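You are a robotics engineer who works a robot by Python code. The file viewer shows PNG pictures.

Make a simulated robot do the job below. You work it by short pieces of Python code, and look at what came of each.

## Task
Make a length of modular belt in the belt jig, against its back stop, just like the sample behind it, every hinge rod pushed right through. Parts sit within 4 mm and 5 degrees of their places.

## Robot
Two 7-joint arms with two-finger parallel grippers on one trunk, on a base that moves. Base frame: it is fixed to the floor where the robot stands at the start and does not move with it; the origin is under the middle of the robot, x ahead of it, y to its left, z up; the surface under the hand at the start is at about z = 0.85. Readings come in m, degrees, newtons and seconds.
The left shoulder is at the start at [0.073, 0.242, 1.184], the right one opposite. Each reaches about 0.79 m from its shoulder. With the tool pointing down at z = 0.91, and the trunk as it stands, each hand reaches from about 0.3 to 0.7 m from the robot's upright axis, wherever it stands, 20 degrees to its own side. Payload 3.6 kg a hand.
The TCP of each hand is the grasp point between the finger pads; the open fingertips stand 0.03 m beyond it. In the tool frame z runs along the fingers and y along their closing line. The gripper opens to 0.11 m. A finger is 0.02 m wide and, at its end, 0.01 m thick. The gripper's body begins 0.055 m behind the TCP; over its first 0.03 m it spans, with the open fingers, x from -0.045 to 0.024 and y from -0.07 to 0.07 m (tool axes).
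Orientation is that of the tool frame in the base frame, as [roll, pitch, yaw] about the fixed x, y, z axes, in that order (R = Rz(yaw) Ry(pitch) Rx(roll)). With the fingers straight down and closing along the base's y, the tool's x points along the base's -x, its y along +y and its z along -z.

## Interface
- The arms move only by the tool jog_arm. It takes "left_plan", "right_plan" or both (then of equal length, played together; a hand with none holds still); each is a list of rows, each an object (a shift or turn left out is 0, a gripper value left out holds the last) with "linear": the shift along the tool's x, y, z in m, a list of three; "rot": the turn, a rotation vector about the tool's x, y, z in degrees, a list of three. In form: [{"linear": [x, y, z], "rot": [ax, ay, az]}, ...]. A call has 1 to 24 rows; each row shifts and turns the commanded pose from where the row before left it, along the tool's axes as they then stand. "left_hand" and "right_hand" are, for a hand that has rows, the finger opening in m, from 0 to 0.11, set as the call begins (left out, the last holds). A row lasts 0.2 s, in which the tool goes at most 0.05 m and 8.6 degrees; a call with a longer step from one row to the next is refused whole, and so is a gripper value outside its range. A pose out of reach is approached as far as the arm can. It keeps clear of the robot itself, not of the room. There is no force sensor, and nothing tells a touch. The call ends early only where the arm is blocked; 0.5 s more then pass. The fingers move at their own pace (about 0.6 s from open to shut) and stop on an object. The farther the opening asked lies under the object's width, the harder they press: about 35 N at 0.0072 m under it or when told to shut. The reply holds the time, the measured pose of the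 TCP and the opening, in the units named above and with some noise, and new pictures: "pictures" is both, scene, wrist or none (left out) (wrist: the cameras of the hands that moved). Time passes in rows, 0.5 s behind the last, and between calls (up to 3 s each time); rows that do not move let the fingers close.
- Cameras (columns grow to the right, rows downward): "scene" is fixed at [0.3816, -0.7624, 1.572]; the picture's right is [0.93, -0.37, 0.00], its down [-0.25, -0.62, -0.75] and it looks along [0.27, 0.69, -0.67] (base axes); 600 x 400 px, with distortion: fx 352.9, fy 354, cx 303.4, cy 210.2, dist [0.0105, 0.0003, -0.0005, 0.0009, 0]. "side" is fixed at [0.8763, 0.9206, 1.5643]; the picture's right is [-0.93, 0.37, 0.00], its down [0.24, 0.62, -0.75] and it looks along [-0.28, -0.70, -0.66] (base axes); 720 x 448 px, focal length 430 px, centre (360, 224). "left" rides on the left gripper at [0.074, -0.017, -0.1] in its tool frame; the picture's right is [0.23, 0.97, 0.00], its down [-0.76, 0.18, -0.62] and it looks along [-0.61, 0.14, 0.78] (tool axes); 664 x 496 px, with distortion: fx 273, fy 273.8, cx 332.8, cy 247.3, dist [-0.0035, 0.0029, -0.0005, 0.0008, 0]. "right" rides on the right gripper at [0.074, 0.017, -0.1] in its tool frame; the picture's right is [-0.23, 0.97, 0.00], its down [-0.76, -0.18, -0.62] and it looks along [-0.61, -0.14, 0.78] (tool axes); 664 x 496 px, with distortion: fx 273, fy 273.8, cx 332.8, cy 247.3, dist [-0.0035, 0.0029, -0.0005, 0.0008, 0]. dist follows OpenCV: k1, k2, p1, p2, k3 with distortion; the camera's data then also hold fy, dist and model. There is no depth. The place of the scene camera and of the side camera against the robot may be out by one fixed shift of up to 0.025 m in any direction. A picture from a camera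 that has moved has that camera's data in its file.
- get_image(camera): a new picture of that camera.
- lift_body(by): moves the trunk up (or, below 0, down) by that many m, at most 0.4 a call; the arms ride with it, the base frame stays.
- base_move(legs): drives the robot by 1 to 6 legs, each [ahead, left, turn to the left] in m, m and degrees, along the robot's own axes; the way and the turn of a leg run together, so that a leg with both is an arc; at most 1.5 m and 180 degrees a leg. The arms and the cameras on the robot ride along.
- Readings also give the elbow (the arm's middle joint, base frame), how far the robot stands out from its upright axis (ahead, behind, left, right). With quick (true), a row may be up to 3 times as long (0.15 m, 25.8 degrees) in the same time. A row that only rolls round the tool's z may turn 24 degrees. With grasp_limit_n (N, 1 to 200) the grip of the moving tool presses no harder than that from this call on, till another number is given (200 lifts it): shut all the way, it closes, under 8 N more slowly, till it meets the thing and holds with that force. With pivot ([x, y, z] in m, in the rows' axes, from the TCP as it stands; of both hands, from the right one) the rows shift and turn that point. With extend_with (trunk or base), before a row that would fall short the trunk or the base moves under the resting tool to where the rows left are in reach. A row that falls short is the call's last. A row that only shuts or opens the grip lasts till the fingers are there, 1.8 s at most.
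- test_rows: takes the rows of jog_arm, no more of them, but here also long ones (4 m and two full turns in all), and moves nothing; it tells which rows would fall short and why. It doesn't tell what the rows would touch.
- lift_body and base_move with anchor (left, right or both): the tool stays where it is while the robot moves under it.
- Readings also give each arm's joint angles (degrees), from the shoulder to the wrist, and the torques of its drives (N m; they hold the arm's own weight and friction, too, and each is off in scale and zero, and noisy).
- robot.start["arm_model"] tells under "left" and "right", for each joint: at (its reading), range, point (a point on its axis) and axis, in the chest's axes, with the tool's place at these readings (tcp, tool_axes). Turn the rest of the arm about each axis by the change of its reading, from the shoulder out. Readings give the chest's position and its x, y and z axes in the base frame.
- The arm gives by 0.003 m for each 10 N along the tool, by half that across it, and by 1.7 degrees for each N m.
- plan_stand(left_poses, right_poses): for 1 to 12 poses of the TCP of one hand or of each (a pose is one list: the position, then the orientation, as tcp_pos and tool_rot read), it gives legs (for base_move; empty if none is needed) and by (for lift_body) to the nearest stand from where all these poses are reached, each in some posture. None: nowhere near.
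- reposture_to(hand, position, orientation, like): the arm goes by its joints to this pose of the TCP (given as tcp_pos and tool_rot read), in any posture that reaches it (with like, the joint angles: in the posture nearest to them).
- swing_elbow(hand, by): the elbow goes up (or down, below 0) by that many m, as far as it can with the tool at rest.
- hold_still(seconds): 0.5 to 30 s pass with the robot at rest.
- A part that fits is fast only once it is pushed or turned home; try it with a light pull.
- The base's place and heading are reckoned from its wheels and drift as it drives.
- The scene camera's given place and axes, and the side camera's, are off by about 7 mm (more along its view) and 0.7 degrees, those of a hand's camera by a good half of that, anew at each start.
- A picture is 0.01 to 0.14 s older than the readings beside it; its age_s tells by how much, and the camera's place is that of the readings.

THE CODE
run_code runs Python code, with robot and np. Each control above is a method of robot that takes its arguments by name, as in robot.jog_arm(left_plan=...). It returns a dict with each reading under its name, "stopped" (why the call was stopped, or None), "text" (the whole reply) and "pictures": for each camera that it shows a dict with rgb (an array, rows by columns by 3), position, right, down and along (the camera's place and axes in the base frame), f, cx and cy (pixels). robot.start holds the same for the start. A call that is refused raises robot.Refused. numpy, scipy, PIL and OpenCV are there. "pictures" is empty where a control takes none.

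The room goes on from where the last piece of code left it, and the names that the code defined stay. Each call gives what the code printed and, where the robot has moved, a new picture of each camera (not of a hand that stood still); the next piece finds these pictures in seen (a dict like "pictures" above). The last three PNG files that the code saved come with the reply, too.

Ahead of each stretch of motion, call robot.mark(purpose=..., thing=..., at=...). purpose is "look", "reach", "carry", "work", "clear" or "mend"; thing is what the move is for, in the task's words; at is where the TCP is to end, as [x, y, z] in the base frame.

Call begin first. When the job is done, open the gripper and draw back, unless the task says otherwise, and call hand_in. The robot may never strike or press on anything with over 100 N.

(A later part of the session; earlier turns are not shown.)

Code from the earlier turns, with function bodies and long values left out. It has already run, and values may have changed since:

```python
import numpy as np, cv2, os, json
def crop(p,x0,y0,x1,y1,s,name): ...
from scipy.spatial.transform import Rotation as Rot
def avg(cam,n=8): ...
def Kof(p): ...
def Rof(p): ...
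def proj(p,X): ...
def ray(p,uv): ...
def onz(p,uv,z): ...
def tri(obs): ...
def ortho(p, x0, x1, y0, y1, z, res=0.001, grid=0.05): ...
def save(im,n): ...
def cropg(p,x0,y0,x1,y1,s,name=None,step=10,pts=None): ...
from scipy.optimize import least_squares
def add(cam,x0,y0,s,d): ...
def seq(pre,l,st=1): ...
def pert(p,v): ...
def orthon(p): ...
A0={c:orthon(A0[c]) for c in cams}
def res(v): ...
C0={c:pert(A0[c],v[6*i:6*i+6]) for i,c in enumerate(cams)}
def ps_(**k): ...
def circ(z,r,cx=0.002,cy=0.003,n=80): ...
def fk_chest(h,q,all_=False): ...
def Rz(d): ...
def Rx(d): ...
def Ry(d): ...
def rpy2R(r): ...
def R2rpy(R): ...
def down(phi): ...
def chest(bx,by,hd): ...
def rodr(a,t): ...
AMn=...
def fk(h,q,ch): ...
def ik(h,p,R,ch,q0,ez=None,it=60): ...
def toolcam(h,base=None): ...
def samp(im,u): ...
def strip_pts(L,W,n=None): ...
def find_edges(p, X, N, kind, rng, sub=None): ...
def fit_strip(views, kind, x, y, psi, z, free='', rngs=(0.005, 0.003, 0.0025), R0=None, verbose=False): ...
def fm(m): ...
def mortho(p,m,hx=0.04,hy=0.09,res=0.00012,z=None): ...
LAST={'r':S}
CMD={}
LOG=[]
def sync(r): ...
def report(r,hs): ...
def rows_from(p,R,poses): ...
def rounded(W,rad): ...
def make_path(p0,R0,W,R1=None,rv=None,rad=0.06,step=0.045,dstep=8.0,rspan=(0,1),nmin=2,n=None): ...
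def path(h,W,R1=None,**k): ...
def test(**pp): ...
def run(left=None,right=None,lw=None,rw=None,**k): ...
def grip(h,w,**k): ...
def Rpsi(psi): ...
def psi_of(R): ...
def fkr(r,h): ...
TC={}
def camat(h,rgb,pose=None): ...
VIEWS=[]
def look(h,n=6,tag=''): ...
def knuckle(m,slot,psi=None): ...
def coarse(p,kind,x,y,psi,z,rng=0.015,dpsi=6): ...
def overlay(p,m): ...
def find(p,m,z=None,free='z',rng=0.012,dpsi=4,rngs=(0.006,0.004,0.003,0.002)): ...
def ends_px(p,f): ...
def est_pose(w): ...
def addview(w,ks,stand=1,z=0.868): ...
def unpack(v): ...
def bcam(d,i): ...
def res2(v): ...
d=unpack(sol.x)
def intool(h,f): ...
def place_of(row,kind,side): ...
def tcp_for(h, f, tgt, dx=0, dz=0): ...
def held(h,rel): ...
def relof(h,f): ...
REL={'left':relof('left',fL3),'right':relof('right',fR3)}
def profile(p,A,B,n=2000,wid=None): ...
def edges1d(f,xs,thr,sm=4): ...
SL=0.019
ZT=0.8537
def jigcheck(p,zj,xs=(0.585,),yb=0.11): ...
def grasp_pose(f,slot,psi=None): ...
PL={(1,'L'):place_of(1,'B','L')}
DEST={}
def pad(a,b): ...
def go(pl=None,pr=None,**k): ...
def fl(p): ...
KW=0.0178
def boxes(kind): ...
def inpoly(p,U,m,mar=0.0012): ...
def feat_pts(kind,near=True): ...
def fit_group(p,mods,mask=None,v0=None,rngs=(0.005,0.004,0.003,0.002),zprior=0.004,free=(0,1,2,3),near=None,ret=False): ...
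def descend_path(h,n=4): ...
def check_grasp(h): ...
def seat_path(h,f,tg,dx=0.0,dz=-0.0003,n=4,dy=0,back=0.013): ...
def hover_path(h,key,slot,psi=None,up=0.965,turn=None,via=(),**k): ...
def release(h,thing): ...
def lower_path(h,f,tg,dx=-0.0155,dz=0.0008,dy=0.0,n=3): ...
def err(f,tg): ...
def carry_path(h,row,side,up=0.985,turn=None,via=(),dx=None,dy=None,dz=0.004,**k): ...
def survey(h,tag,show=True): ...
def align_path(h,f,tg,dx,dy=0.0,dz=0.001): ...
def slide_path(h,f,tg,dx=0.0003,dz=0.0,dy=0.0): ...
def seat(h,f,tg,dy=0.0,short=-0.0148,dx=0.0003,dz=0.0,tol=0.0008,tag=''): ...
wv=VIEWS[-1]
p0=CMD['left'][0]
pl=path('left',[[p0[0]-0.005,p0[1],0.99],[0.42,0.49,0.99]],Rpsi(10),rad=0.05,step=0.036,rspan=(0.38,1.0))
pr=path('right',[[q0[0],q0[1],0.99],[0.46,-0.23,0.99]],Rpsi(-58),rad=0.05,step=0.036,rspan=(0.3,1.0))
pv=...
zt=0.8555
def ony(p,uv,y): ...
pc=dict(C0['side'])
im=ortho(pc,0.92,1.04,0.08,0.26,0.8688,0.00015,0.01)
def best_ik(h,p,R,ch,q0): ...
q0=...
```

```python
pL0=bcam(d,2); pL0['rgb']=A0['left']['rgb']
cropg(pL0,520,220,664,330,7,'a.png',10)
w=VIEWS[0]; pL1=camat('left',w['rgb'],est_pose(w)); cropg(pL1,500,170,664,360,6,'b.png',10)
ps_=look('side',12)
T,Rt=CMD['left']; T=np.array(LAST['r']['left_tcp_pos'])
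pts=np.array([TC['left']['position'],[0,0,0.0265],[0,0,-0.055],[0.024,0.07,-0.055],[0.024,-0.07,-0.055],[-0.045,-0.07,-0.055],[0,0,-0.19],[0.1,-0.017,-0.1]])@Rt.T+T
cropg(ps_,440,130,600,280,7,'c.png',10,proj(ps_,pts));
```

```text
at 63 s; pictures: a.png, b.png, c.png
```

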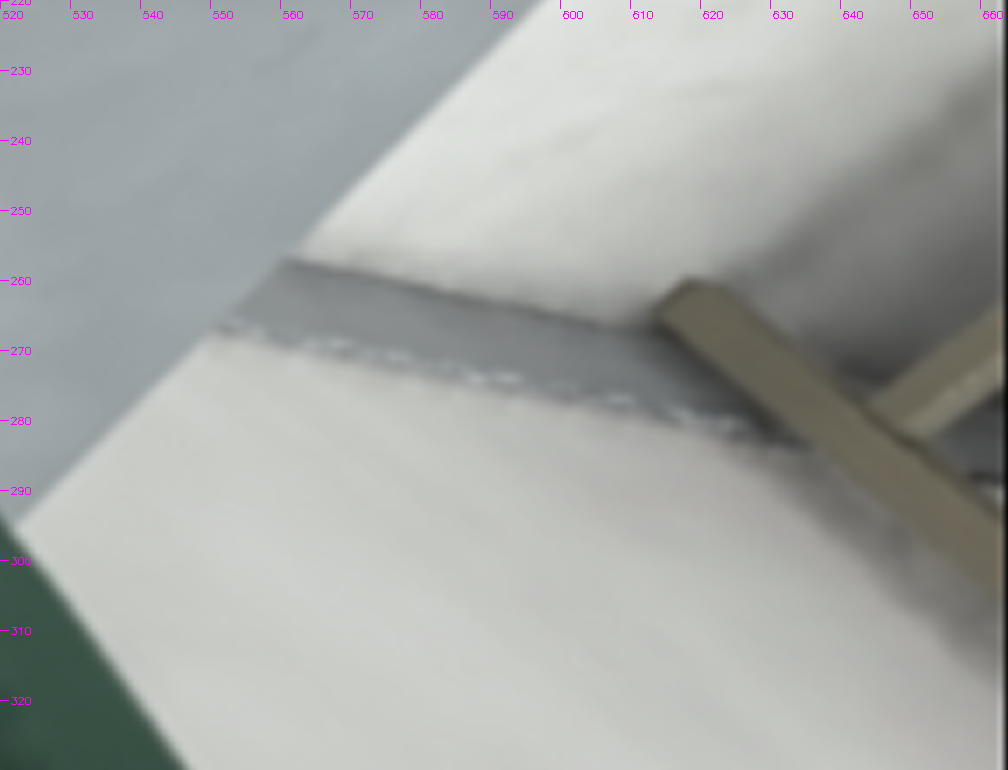

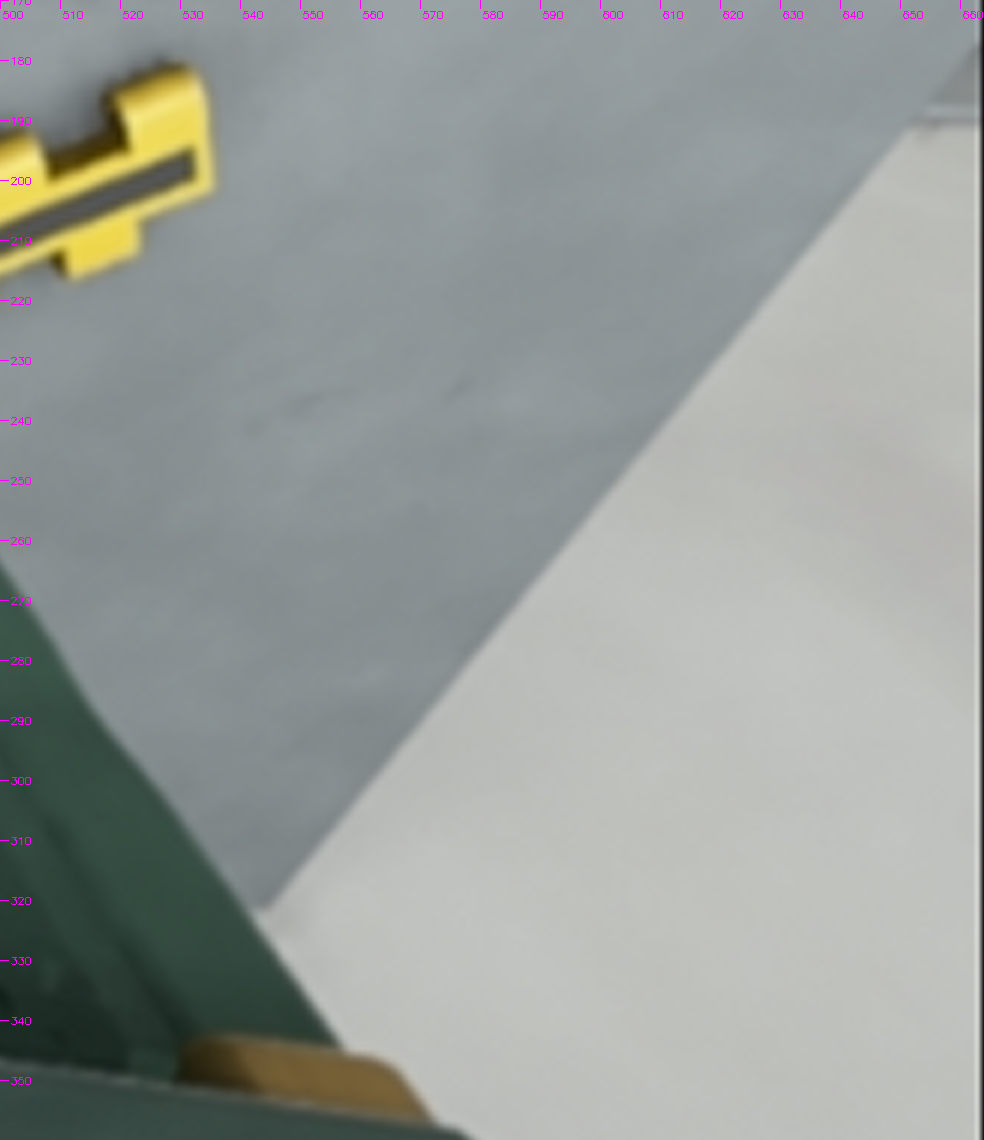

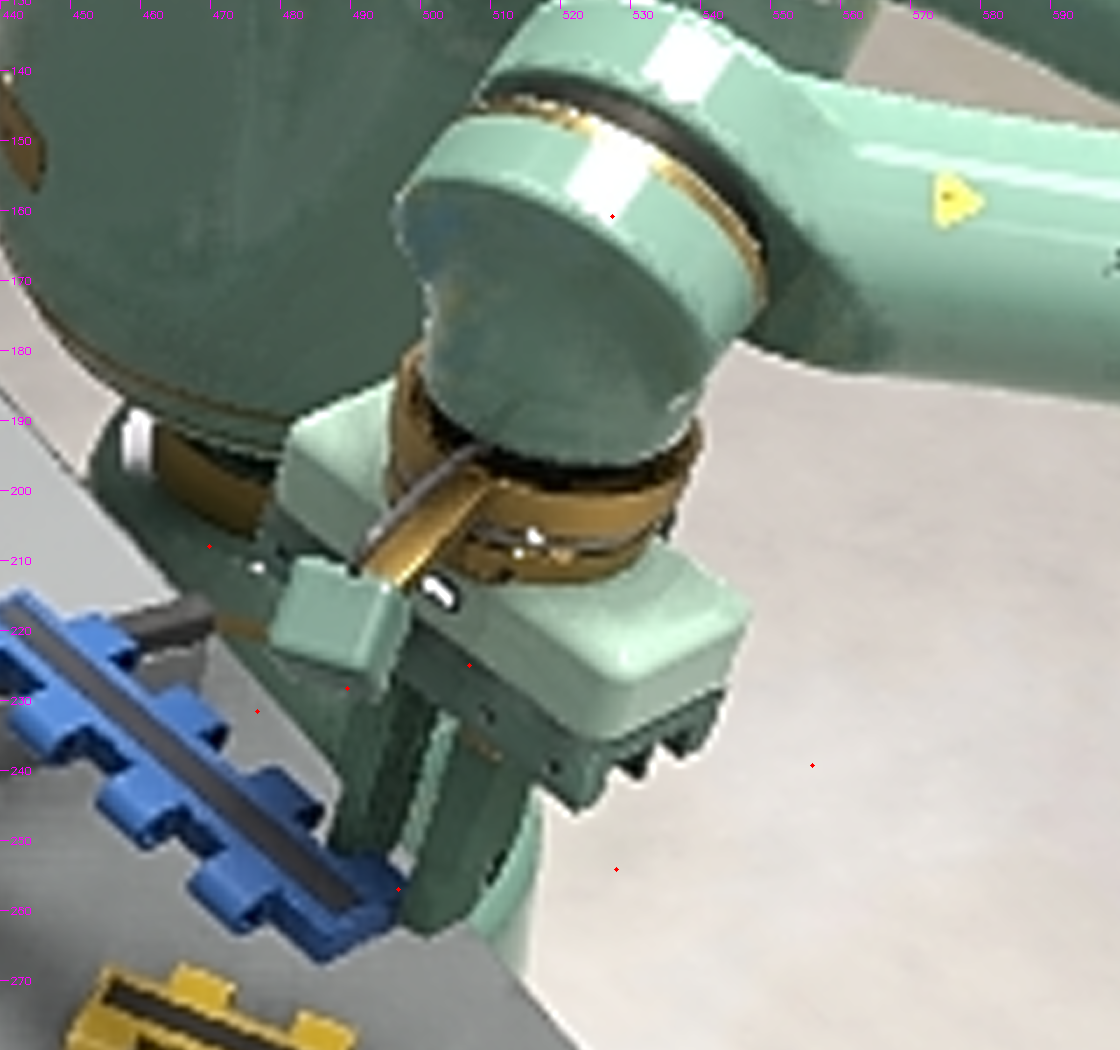

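```python
print('skirting foot',onz(pL0,[(520+290/7,220+259/7),(520+640/7,220+329/7)],0.0))
for zz in(0.08,0.1): print('skirting top',onz(pL0,[(520+215/7,220+335/7),(520+760/7,220+440/7)],zz))
robot.mark(purpose='carry',thing='two long blue modules to the belt jig (base to the second stand)',at=[0.53,0.214,0.93])
r=robot.base_move(legs=[[-0.0365,-0.2024,58]],anchor='left'); print(r['text']); LAST['r']=r; sync(r)
```

```text
skirting foot [[ 1.0472  1.8754 -0.    ]
 [ 1.0475  2.2346  0.    ]]
skirting top [[1.0852 1.7751 0.08  ]
 [1.0858 2.3217 0.08  ]]
skirting top [[1.072  1.7499 0.1   ]
 [1.0725 2.2872 0.1   ]]
time: 71.4
left_tcp_pos: [0.443, 0.4786, 0.9886]
left_tool_rot: [179.9, 0.1, 8.2]
left_width: 0.0171
left_joint angles: [99.9, 24.0, -95.9, 52.0, 127.7, -105.1, -154.0]
left_joint torques: [20.74, 0.17, 5.67, -0.94, 0.02, -0.03, 0.08]
left_elbow: [0.1714, 0.3752, 1.1958]
right_tcp_pos: [0.5736, -0.0103, 0.9889]
right_tool_rot: [179.9, 0.1, -2.1]
right_width: 0.0169
right_joint angles: [95.8, 54.1, -88.9, 125.4, -126.9, 109.5, 81.2]
right_joint torques: [7.91, -0.6, 8.28, -0.03, 0.06, -0.1, -0.06]
right_elbow: [0.6656, -0.2843, 1.1772]
trunk travel left (down, up): [-0.304, 0.459]
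robot x, y, heading: [0.1379, -0.1262, 43.3]
stands out: [0.732, 0.32, 0.409, 0.54]
chest position: [0.1745, -0.0901, 1.191]
chest axes: [[0.7211, 0.6776, -0.1444], [-0.6848, 0.7288, 0.0002], [0.1054, 0.0987, 0.9895]]
left [0.443  0.4786 0.9886] [179.9, 0.1, 8.2] fk diff [-2.8  0.8  1.4] [99.9, 24.0, -95.9, 52.0, 127.7, -105.1, -154.0]
right [ 0.5736 -0.0103  0.9889] [179.9, 0.1, -2.1] fk diff [-1.2  1.   0.7] [95.8, 54.1, -88.9, 125.4, -126.9, 109.5, 81.2]
at 71 s; pictures: scene, right, left, side
```

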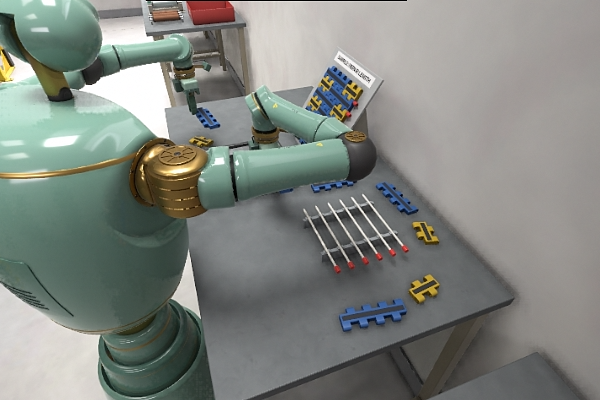

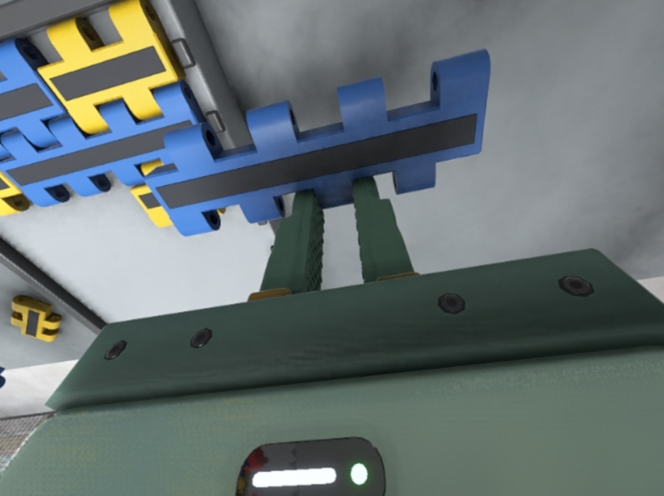

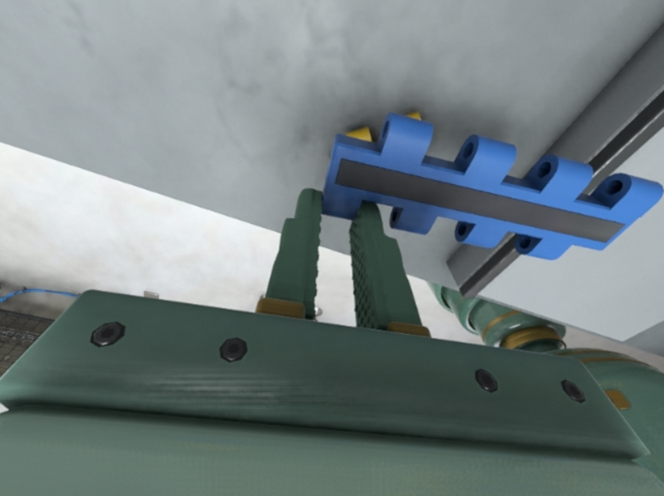

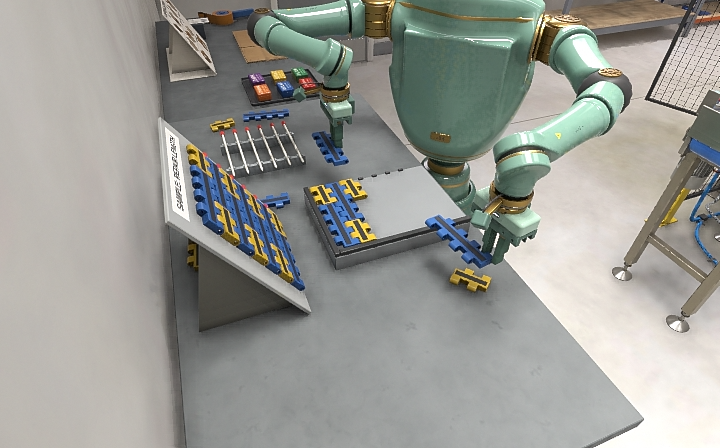

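```python
ODO=dict(a=0.0,t=np.zeros(3))
def w_(T,Rt): R=Rz(ODO['a']); return R@np.array(T)+ODO['t'],R@Rt
def reading(r,h):
    T,Rt=fkr(r,h); return (T+np.array(r[h+'_tcp_pos']))/2,Rot.from_matrix([Rt,rpy2R(r[h+'_tool_rot'])]).mean().as_matrix()
def report(r,hs):
    LAST['r']=r
    if r['stopped']: print('STOPPED',r['stopped'])
    for h in hs:
        T,Rt=w_(*reading(r,h)); d_=T-CMD[h][0]; dr=Rot.from_matrix(Rt@CMD[h][1].T).as_rotvec(degrees=True)
        print('t%.1f'%r['time'],h,T,'d',np.round(d_*1000,1),'dr',np.round(dr,2),'w',r[h+'_width'],'q',r[h+'_joint angles'])
        LOG.append((h,CMD[h][0].copy(),CMD[h][1].copy(),r))
r=LAST['r']
for h in('left','right'): CMD[h]=list(reading(r,h))
vr=look('right',tag='B0'); ps_=look('side',16)
f1=find(vr,PL[(1,'R')],rng=0.03,dpsi=5); print(fm(f1),PL[(1,'R')])
f2=find(vr,PL[(2,'R')],rng=0.02,dpsi=5); print(fm(f2),PL[(2,'R')])
for h in('left','right'):
    m=held(h,REL[h]); m['z']+=0.0015; f_=find(ps_,m,free='',rng=0.03,dpsi=5,rngs=(0.006,0.005,0.005)); print(h,fm(f_),m)
for k in[(1,'L'),(2,'L')]:
    f_=find(ps_,dict(PL[k],z=0.9086),free='',rng=0.005,dpsi=2,rngs=(0.005,0.005)); print(k,fm(f_),PL[k])
```

```text
Y x0.6520 y0.1043 z0.9075 psi-1.64 L0.0679 W0.0118 tilt[0. 0.] rms0.11 n54/10 {'kind': 'Y', 'x': np.float64(0.6477112985991212), 'y': np.float64(0.1134051961656583), 'z': 0.9071, 'psi': -0.67}
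B x0.6150 y0.1446 z0.9073 psi-1.34 L0.1439 W0.0118 tilt[0. 0.] rms0.22 n93/6 {'kind': 'B', 'x': np.float64(0.6101582473823898), 'y': np.float64(0.15184694878326851), 'z': 0.9071, 'psi': -0.67}
left B x0.4673 y0.4208 z0.9732 psi8.82 L0.1439 W0.0118 tilt[0. 0.] rms0.15 n102/9 {'kind': 'B', 'x': np.float64(0.4753164406809246), 'y': np.float64(0.41666391037908085), 'z': np.float64(0.9731885622946602), 'psi': np.float64(7.976109314755254)}
right B x0.5950 y0.0063 z0.9739 psi-0.93 L0.1439 W0.0118 tilt[0. 0.] rms0.15 n99/5 {'kind': 'B', 'x': np.float64(0.5960249013387127), 'y': np.float64(-0.0011503205080376049), 'z': np.float64(0.9738928358179116), 'psi': np.float64(-2.022430049580275)}
(1, 'L') B x0.6499 y0.2259 z0.9086 psi-0.69 L0.1439 W0.0118 tilt[0. 0.] rms0.16 n99/5 {'kind': 'B', 'x': np.float64(0.6490443507004393), 'y': np.float64(0.22739740191717087), 'z': 0.9071, 'psi': -0.67}
(2, 'L') Y x0.6126 y0.2658 z0.9086 psi-0.72 L0.0679 W0.0118 tilt[0. 0.] rms0.20 n54/10 {'kind': 'Y', 'x': np.float64(0.6114912994837078), 'y': np.float64(0.2658391545347811), 'z': 0.9071, 'psi': -0.67}
at 71 s; pictures: none, as the robot has not moved
```

```python
def fit_odo(A,B,angs,wa=0.3):
    A=np.array(A);B=np.array(B)
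    def rs(v): return np.r_[((A@Rz(v[0])[:2,:2].T+v[1:])-B).ravel(),np.radians(v[0]-np.array(angs))*wa]
    s=least_squares(rs,[0,0,0.]); print(s.x,np.round(s.fun*1000,1)); return s.x
v=fit_odo([(0.652,0.1043),(0.4753,0.4167),(0.596,-0.0012)],[(0.6477,0.1129),(0.4663,0.4215),(0.594,0.007)],[0.97,0.85,1.09])
ODO=dict(a=v[0],t=np.array([v[1],v[2],0]))
for h in('left','right'): CMD[h]=list(w_(*reading(LAST['r'],h))); print(CMD[h][0],psi_of(CMD[h][1]))
def chest_w(r): Rc,=[Rot.from_matrix(np.array(r['chest axes']).T).as_matrix()]; T,R=w_(r['chest position'],Rc); return R,T
ZOFF={'left':0.0,'right':0.0005}
def carry_path(h,row,side,up=0.985,turn=None,via=(),dx=None,dy=None,dz=0.004,lift=True,**k):
    f=held(h,REL[h]); tg=place_of(row,f['kind'],side); second=any(kk[0]==row for kk in PL)
    dx=dx or (-0.029 if second else -0.019); dy=(-0.005 if side=='L' else 0.005) if dy is None else dy
    p1,R1=tcp_for(h,f,tg,dx,dz+ZOFF[h]); p1=p1+[0,dy,0]; p0=CMD[h][0]
    dps=(psi_of(R1)-psi_of(CMD[h][1])+180)%360-180 if turn is None else turn
    DEST[h]=(row,side,p1)
    return path(h,([[p0[0],p0[1],up]] if lift else [])+list(via)+[[p1[0],p1[1],up],p1],R1,rv=[0,0,dps],rad=0.032,step=0.036,rspan=(0.12 if lift else 0,0.8),**k)
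pr=carry_path('right',3,'L',lift=False,up=0.98); print(len(pr))
robot.mark(purpose='carry',thing='long blue module to row 3 of the belt jig',at=fl(DEST['right'][2]))
r=go(None,pr)
p,f,tg=survey('right','preB2')
```

```text
[ 0.9766 -0.0021 -0.0026] [ 0.4 -0.1 -0.2  0.7 -0.1 -0.6  0.   0.7 -0.6]
[0.4313 0.4839 0.9893] 9.215489653469437
[ 0.571  -0.0026  0.9893] -1.0656009742955028
9
t73.6 right [0.5216 0.2165 0.9281] d [ 0.4  2.  -0.4] dr [-0.01 -0.12  0.11] w 0.0169 q [90.2, 11.7, -91.3, 79.1, -129.6, 103.5, 80.1]
held [22.75 -9.45 16.77] 0.09 rms0.17 10
group [(2, 'L'), (2, 'R'), (3, 'R')] [-0.07 -3.09  1.74] -0.04 n[31, 5, 33] ends[17, 5, 14] rms0.54
   (2, 'L') [-0.05 -0.08] -0.26 n[31] ends[17] rms0.37
   (2, 'R') [-0.15  0.42] -0.10 n[5] ends[5] rms0.25
   (3, 'R') [ 0.03 -0.04] 0.25 n[33] ends[14] rms0.37
held - target (mm) [-28.89  -1.95   2.81] dpsi 0.03
torques [11.83, -0.94, 8.67, 0.48, -0.07, -0.14, -0.01]
at 74 s; pictures: scene, right, side, a.png
```

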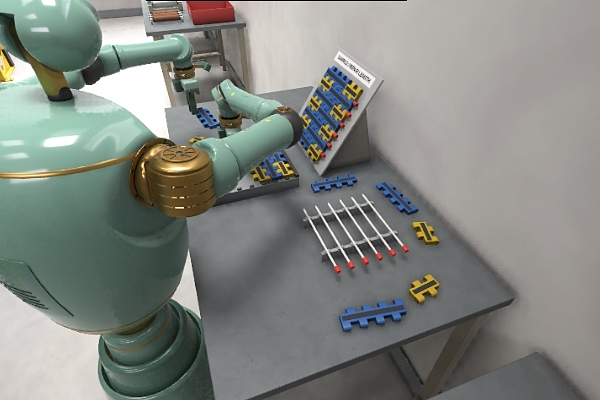

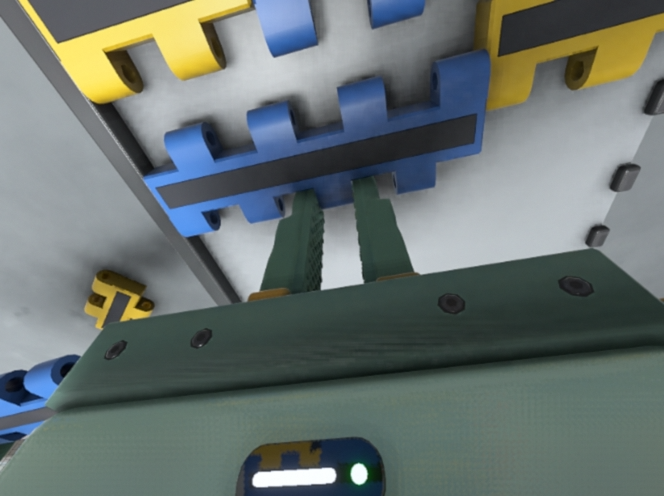

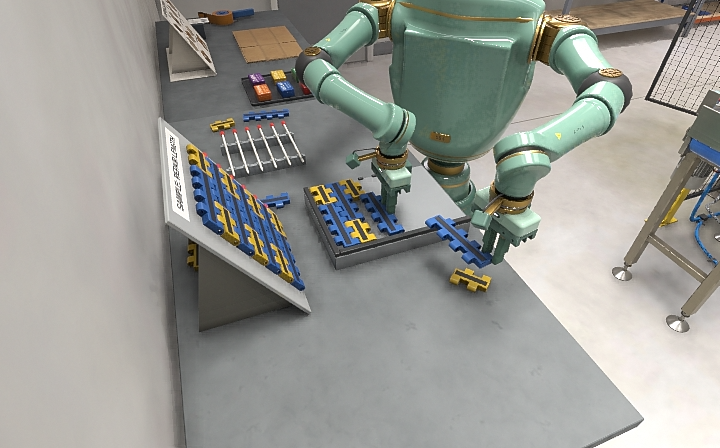

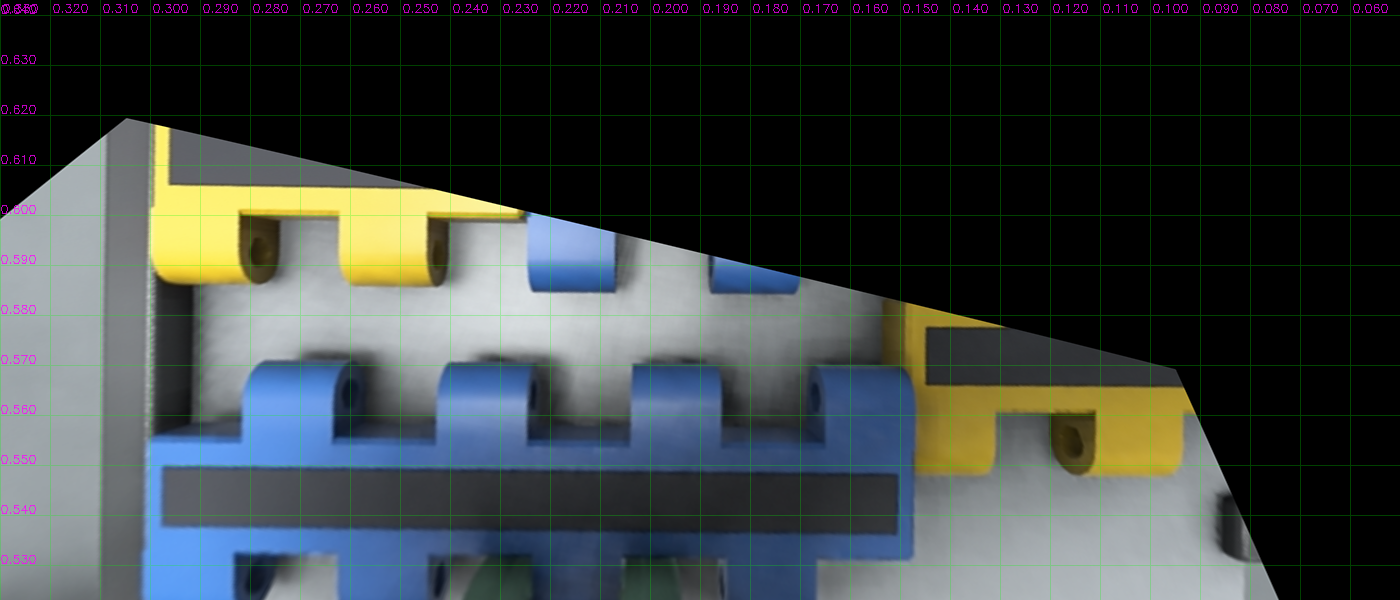

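```python
p,f,tg=seat('right',f,tg,dy=0.0,short=-0.016,dz=-0.0003,tag='B2')
```

```text
t74.7 right [0.5351 0.2166 0.9257] d [ 0.9  0.4 -0.6] dr [ 0.15 -0.    0.21] w 0.0169 q [90.2, 12.5, -91.3, 77.8, -129.1, 102.8, 78.2]
held [22.77 -9.02 16.76] -1.37 rms0.16 10
group [(2, 'L'), (2, 'R'), (3, 'R')] [-0.02 -1.51  1.91] 0.27 n[58, 23, 48] ends[21, 16, 14] rms0.75
   (2, 'L') [-0.04  0.09] -0.49 n[58] ends[21] rms0.53
   (2, 'R') [-1.62 -0.2 ] -1.29 n[24] ends[17] rms0.65
   (3, 'R') [-0.01 -0.39] -0.49 n[48] ends[14] rms0.26
held - target (mm) [-16.2   -1.9    0.55] dpsi -1.19
torques [12.03, -1.21, 7.49, 0.42, -0.01, 0.28, -0.06]
NOT SLID
at 75 s; pictures: scene, right, side, a.png
```

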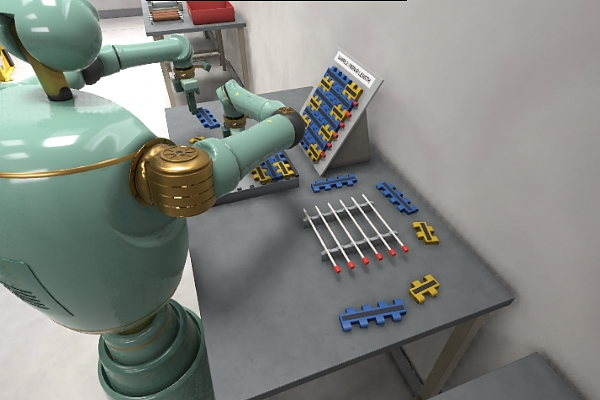

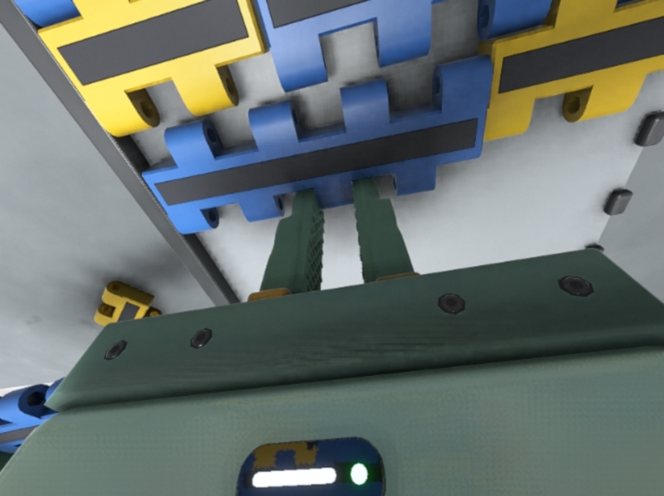

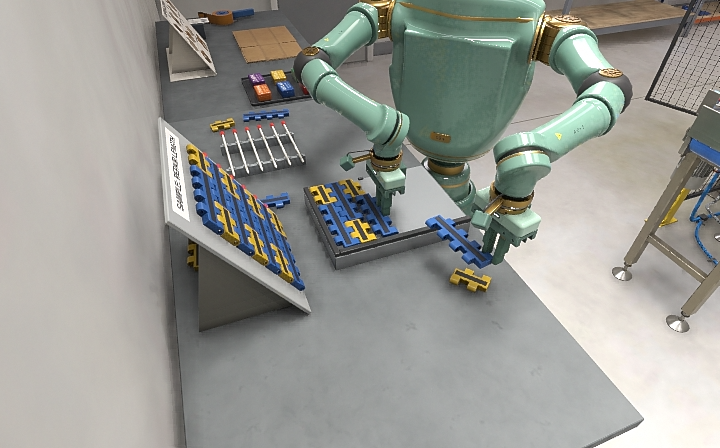

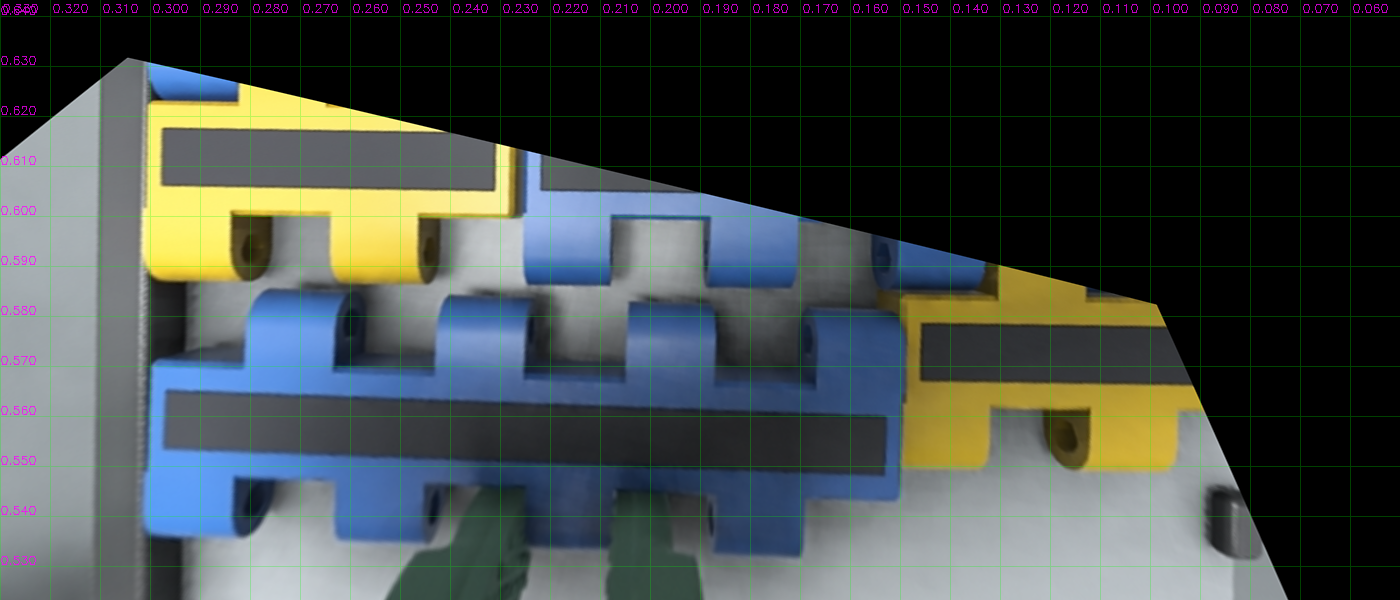

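```python
def survey(h,tag,show=True,v0=None):
    row,side,_=DEST[h]; p=look(h,tag=tag); f=find(p,held(h,REL[h]),rng=0.004,dpsi=3); REL[h]=relof(h,f)
    ft=fit_strip([p],f['kind'],f['x'],f['y'],f['psi'],f['z'],'zt',rngs=(0.002,))
    print('held',np.round(REL[h]['c']*1000,2),'%.2f'%REL[h]['dpsi'],'rms%.2f'%f['rms'],f['nend'],'tilt',np.round(ft['tilt'],1))
    keys=[k for k in PL if k[0] in(row,row-1) and k!=(row,side)]; keys.sort(key=lambda k:abs(PL[k]['y']-f['y']))
    v,app,info=fit_group(p,[PL[k] for k in keys],mask=f,v0=v0,rngs=(0.005,0.004,0.003,0.002,0.0015,0.0015)); print('group',keys,np.round(v[:3]*1000,2),'%.2f'%np.degrees(v[3]),info)
    ps=[];ws=[]
    for k in keys:
        m=app(PL[k]); vy,_,inf=fit_group(p,[m],mask=f,free=(1,),rngs=(0.002,0.0015)); n_=int(inf.split('[')[1].split(']')[0])-int(inf.split('[')[2].split(']')[0])
        vv=vy
        if n_>=18: vv,_,inf=fit_group(p,[m],mask=f,free=(0,1,3),rngs=(0.0015,0.0015),v0=vy); ps.append(vv[3]); ws.append(n_**2)
        print('  ',k,np.round(vv[:2]*1000,2),'%.2f'%np.degrees(vv[3]),inf)
    tg=app(place_of(row,f['kind'],side))
    if ps: tg['psi']+=np.degrees(np.average(ps,weights=ws))
    e=err(f,tg); print('held - target (mm)',np.round(e*1000,2),'dpsi %.2f'%(f['psi']-tg['psi']),'tg psi %.2f'%tg['psi'])
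    print('torques',LAST['r'][h+'_joint torques'])
    if show: save(ortho(p,tg['x']-0.05,tg['x']+0.07,0.05,0.33,tg['z'],0.0002,0.01),'a.png')
    return p,f,tg
r=run(right=path('right',[CMD['right'][0]+[0.0005,0.0021,0.001]],n=1))
p,f,tg=survey('right','lowB2b')
```

```text
t75.9 right [0.5354 0.2172 0.9272] d [ 0.8 -1.1 -0.2] dr [ 0.01 -0.06  0.12] w 0.0169 q [90.3, 12.1, -91.4, 77.3, -129.1, 103.0, 78.2]
held [22.77 -9.03 16.75] -1.32 rms0.17 10 tilt [-0.4  1.7]
group [(2, 'L'), (2, 'R'), (3, 'R')] [ 1.2  -0.29  2.43] 0.29 n[58, 21, 47] ends[21, 15, 14] rms0.69
   (2, 'L') [-0.04  0.06] -0.48 n[58] ends[21] rms0.44
   (2, 'R') [ 0.   -0.01] 0.00 n[21] ends[15] rms0.93
   (3, 'R') [-0.01 -0.32] -0.28 n[47] ends[14] rms0.36
held - target (mm) [-16.96  -0.94   1.04] dpsi -1.28 tg psi -0.76
torques [12.27, -1.6, 8.57, 0.45, -0.04, 0.0, -0.05]
at 76 s; pictures: scene, side, a.png
```

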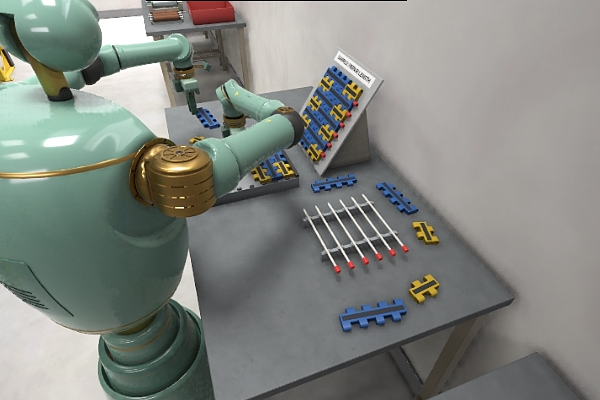

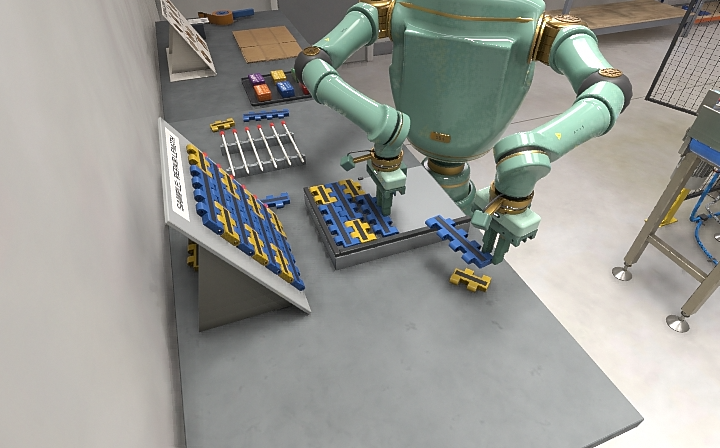

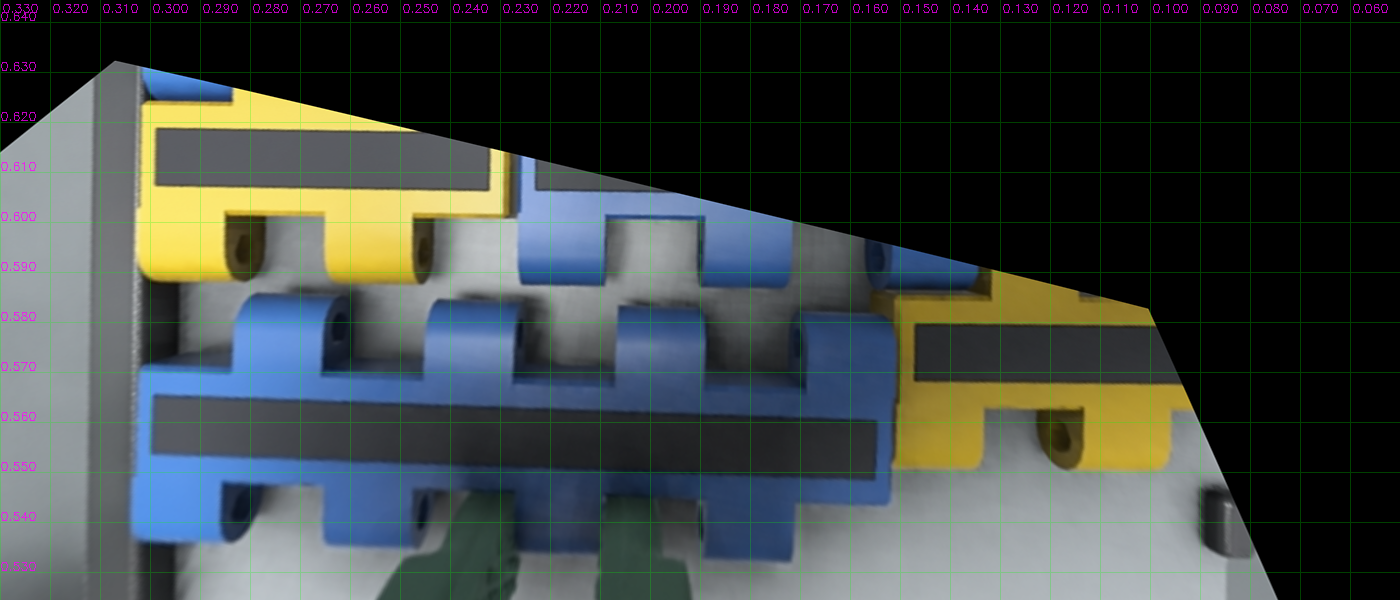

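```python
pb,Rb=tcp_for('right',f,tg,-0.0145,0.0005); print((pb-CMD['right'][0])*1000)
r=run(right=path('right',[pb+[0,0.0002,0]],Rb,n=1))
p,f,tg=survey('right','lowB2c')
def margins(p,f,tg,row):
    # per knuckle: free play left / right (mm) toward the gaps of the row ahead, each neighbour fitted by itself
    R=Rz(tg['psi']); ks=[]
    for side in'LR':
        m=PL[(row-1,side)]; d0=place_of(row,f['kind'],DEST[H_][1]); m=dict(m,x=m['x']+tg['x']-d0['x'],y=m['y']+tg['y']-d0['y'],z=tg['z'])
        n=8 if m['kind']=='B' else 4
        for s in range(0,n,2):
            c=np.array([m['x'],m['y'],m['z']])+R@[-0.0205,(n/2-0.5-s)*SL,-0.0004]
            X,col=profile(p,c-R@[0,0.013,0],c+R@[0,0.013,0],500,R@[0.001,0,0])
            U=proj(p,X)
            if U.min()<1 or U[:,0].max()>662: continue
            ff=(col[:,2]-col[:,0])*0.6+col[:,2]*0.4 if m['kind']=='B' else (col[:,0]+col[:,1])/2-0.5*col[:,2]
            g=np.gradient(__import__('scipy.ndimage').ndimage.gaussian_filter1d(ff,4)); yl=(X-[tg['x'],tg['y'],0])@R[:,1]
            a=np.argmax(g[20:140])+20; b=np.argmin(g[360:480])+360; ks.append((yl[a],yl[b]))
    n=8 if f['kind']=='B' else 4; out=[]
    for s in range(1,n,2):
        c=np.array([f['x'],f['y'],0])+Rz(f['psi'])@[0.022,(n/2-0.5-s)*SL,0]; yc=(c-[tg['x'],tg['y'],0])@R[:,1]
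        L_=[a-(yc+KW/2) for a,b in ks if abs(a-yc-KW/2)<0.006]; R_=[yc-KW/2-b for a,b in ks if abs(yc-KW/2-b)<0.006]
        out.append((round(L_[0]*1000,1) if L_ else None,round(R_[0]*1000,1) if R_ else None))
    print('play left/right',out,'widths',[round((b-a)*1000,1) for a,b in ks]); return out
H_='right'; margins(p,f,tg,3); margins(p,f,dict(tg,z=tg['z']-0.001),3);
```

```text
[ 2.6748  0.4036 -0.539 ]
t76.6 right [0.5377 0.2188 0.9261] d [ 0.4 -0.1 -0.7] dr [ 0.03 -0.06 -0.09] w 0.0169 q [90.4, 12.0, -91.5, 76.4, -128.7, 102.7, 76.5]
held [22.77 -9.03 16.75] -1.32 rms0.17 10 tilt [-0.4  1.7]
group [(2, 'L'), (2, 'R'), (3, 'R')] [ 0.48 -0.4   2.1 ] 0.57 n[62, 30, 51] ends[22, 20, 17] rms0.78
   (2, 'L') [-0.    0.15] -0.49 n[62] ends[22] rms0.40
   (2, 'R') [ 0.   -0.02] 0.00 n[30] ends[20] rms1.05
   (3, 'R') [ 0.  -0.4] -0.27 n[51] ends[17] rms0.42
held - target (mm) [-13.96   0.56   0.83] dpsi -0.26 tg psi -0.50
torques [11.81, -1.64, 8.28, 0.31, 0.1, -0.12, -0.13]
play left/right [(np.float64(1.0), np.float64(1.3)), (np.float64(1.4), np.float64(2.5)), (np.float64(0.8), np.float64(1.2)), (np.float64(1.3), np.float64(1.0))] widths [np.float64(18.1), np.float64(17.6), np.float64(16.9), np.float64(17.8), np.float64(17.5)]
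play left/right [(np.float64(1.7), np.float64(0.7)), (np.float64(1.7), np.float64(2.3)), (np.float64(0.8), np.float64(1.3)), (np.float64(1.0), np.float64(1.5))] widths [np.float64(18.3), np.float64(17.7), np.float64(17.1), np.float64(17.9), np.float64(17.6)]
at 77 s; pictures: scene, right, side, a.png
```

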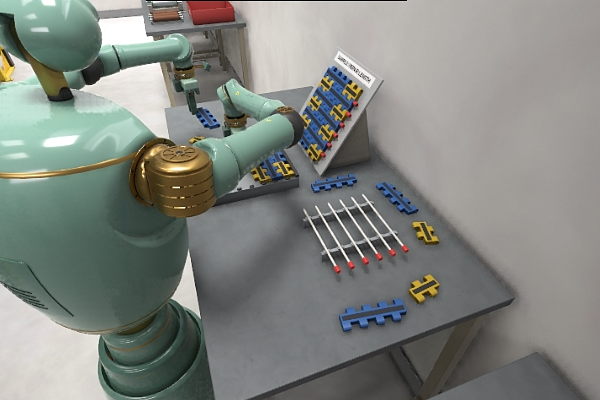

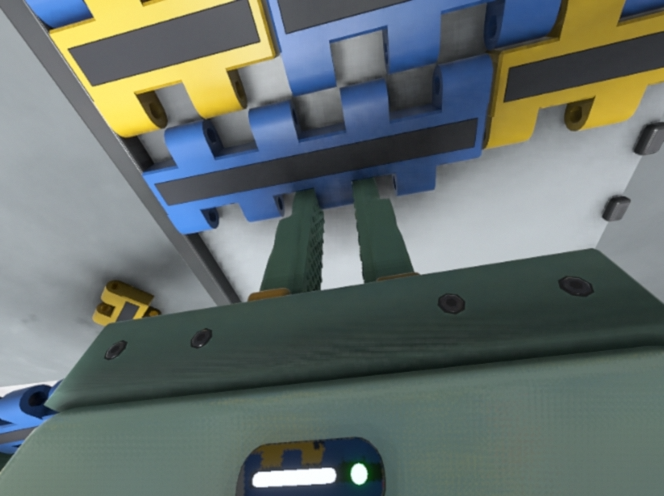

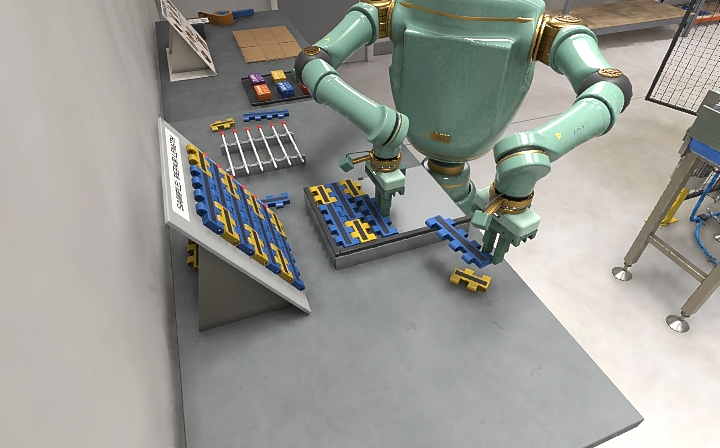

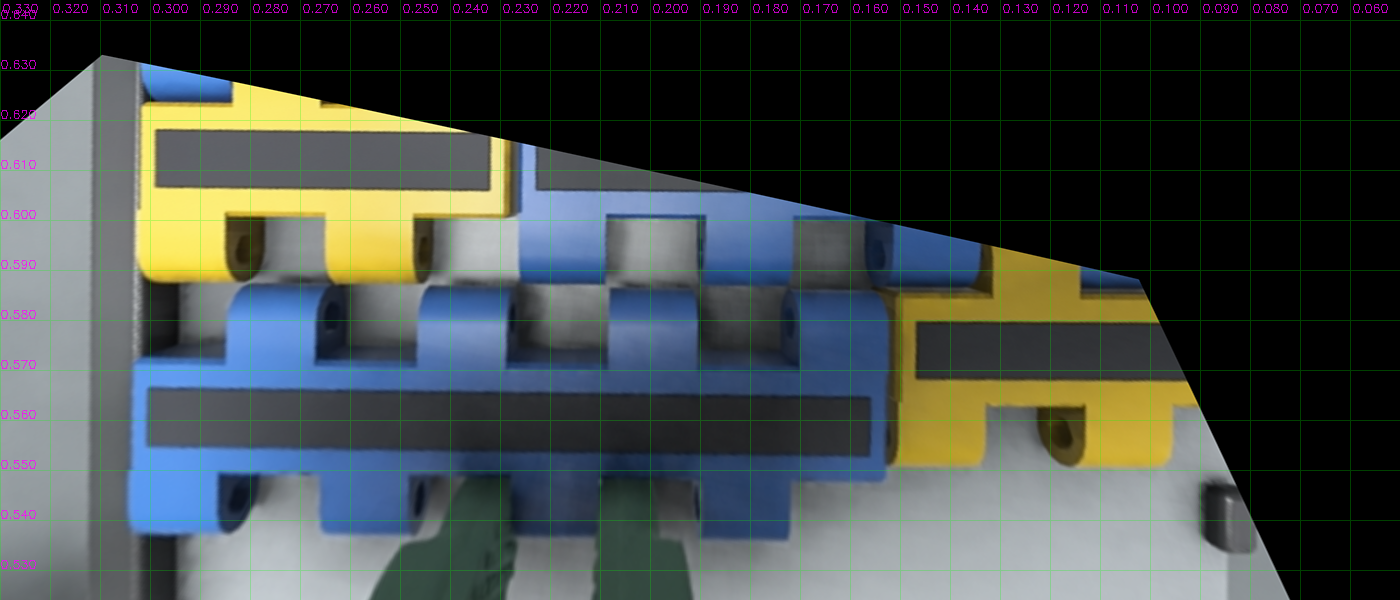

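```python
r=run(right=slide_path('right',f,tg,dx=0.0002,dy=0.0005,dz=-0.0002))
p,f,tg=survey('right','inB2')
```

```text
t77.5 right [0.5526 0.219  0.9246] d [ 1.1  0.3 -1.2] dr [0.07 0.02 0.1 ] w 0.0169 q [90.4, 12.6, -91.7, 74.5, -128.2, 102.1, 73.9]
held [22.77 -9.04 16.73] -1.29 rms0.16 10 tilt [-0.4  1.6]
group [(2, 'L'), (2, 'R'), (3, 'R')] [ 1.13 -1.02  2.44] 0.26 n[57, 64, 55] ends[13, 17, 17] rms0.93
   (2, 'L') [0.08 0.48] -0.40 n[57] ends[13] rms0.24
   (2, 'R') [-0.4   0.06] -0.35 n[65] ends[17] rms0.46
   (3, 'R') [ 0.19 -0.75] -0.14 n[53] ends[17] rms0.24
held - target (mm) [-0.25  0.92 -0.52] dpsi 0.26 tg psi -0.73
torques [11.95, -0.93, 8.39, 0.56, -0.07, -0.07, -0.06]
at 78 s; pictures: scene, right, side, a.png
```

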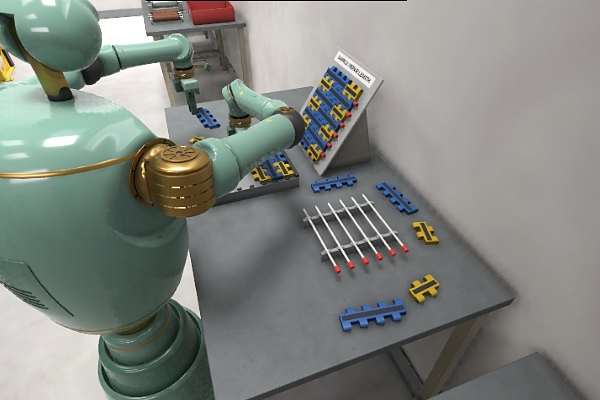

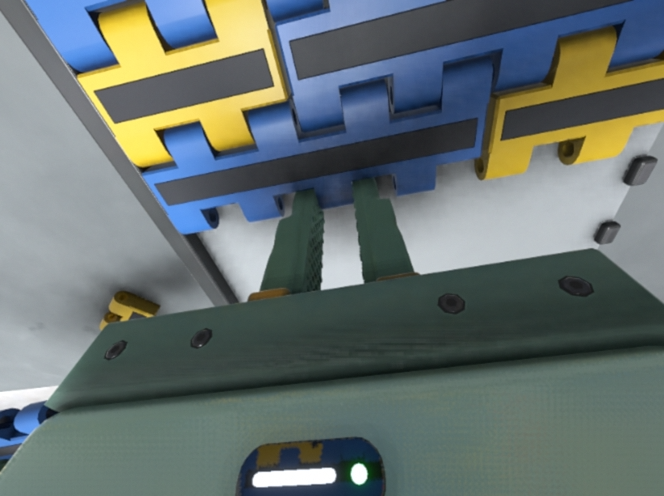

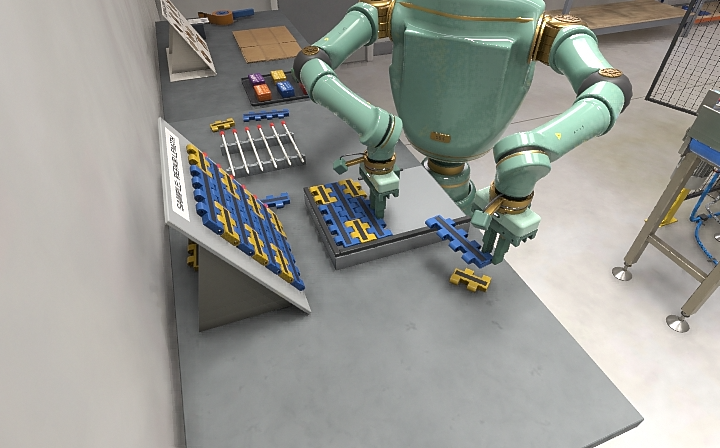

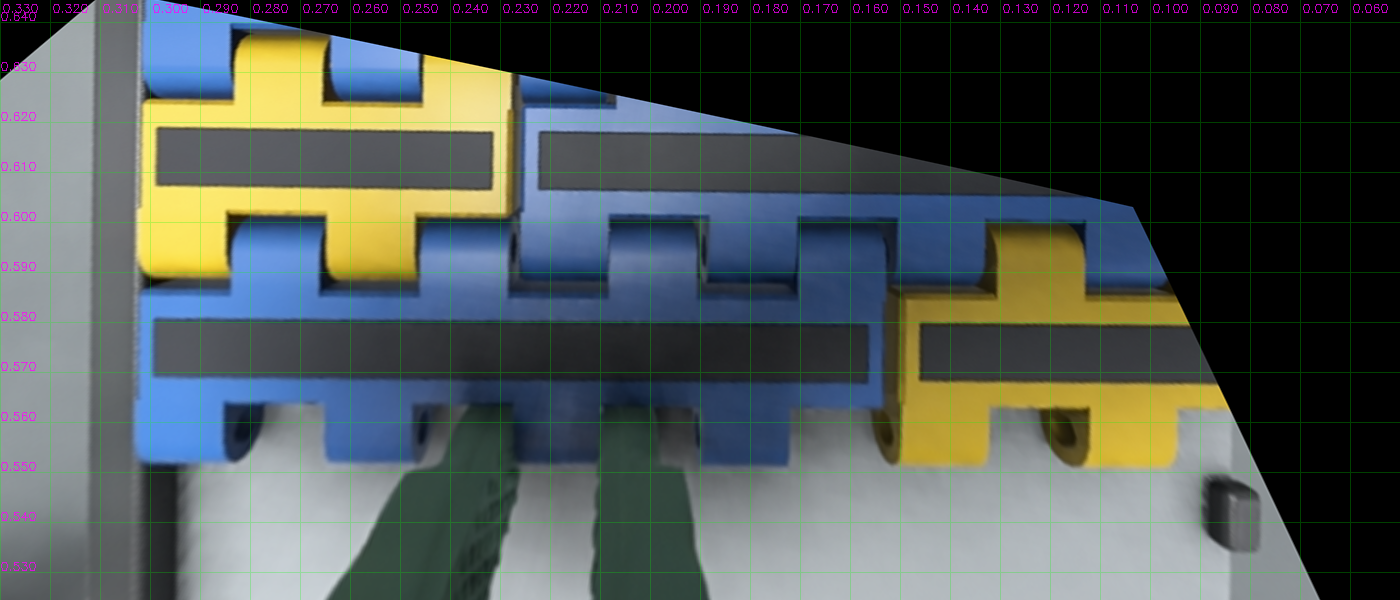

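```python
r=run(right=path('right',[CMD['right'][0]+[0.0001,-0.0018,-0.0007]],n=1))
p,f,tg=survey('right','inB2b')
```

```text
t78.0 right [0.551  0.2174 0.9243] d [-0.6  0.6 -0.8] dr [-0.01 -0.05  0.18] w 0.0169 q [90.4, 12.8, -91.7, 75.1, -128.2, 102.2, 74.1]
held [22.77 -9.04 16.73] -1.29 rms0.16 10 tilt [-0.3  1.6]
group [(2, 'L'), (2, 'R'), (3, 'R')] [ 1.92 -1.59  1.79] 0.25 n[63, 59, 54] ends[19, 14, 16] rms0.93
   (2, 'L') [0.1  0.43] -0.41 n[63] ends[19] rms0.28
   (2, 'R') [-0.45 -0.13] -0.38 n[60] ends[14] rms0.65
   (3, 'R') [ 0.19 -0.58] -0.19 n[55] ends[17] rms0.30
held - target (mm) [-0.93 -0.32 -0.58] dpsi 0.28 tg psi -0.76
torques [12.47, -0.94, 8.48, 0.17, 0.15, 0.01, -0.11]
at 78 s; pictures: scene, side, a.png
```

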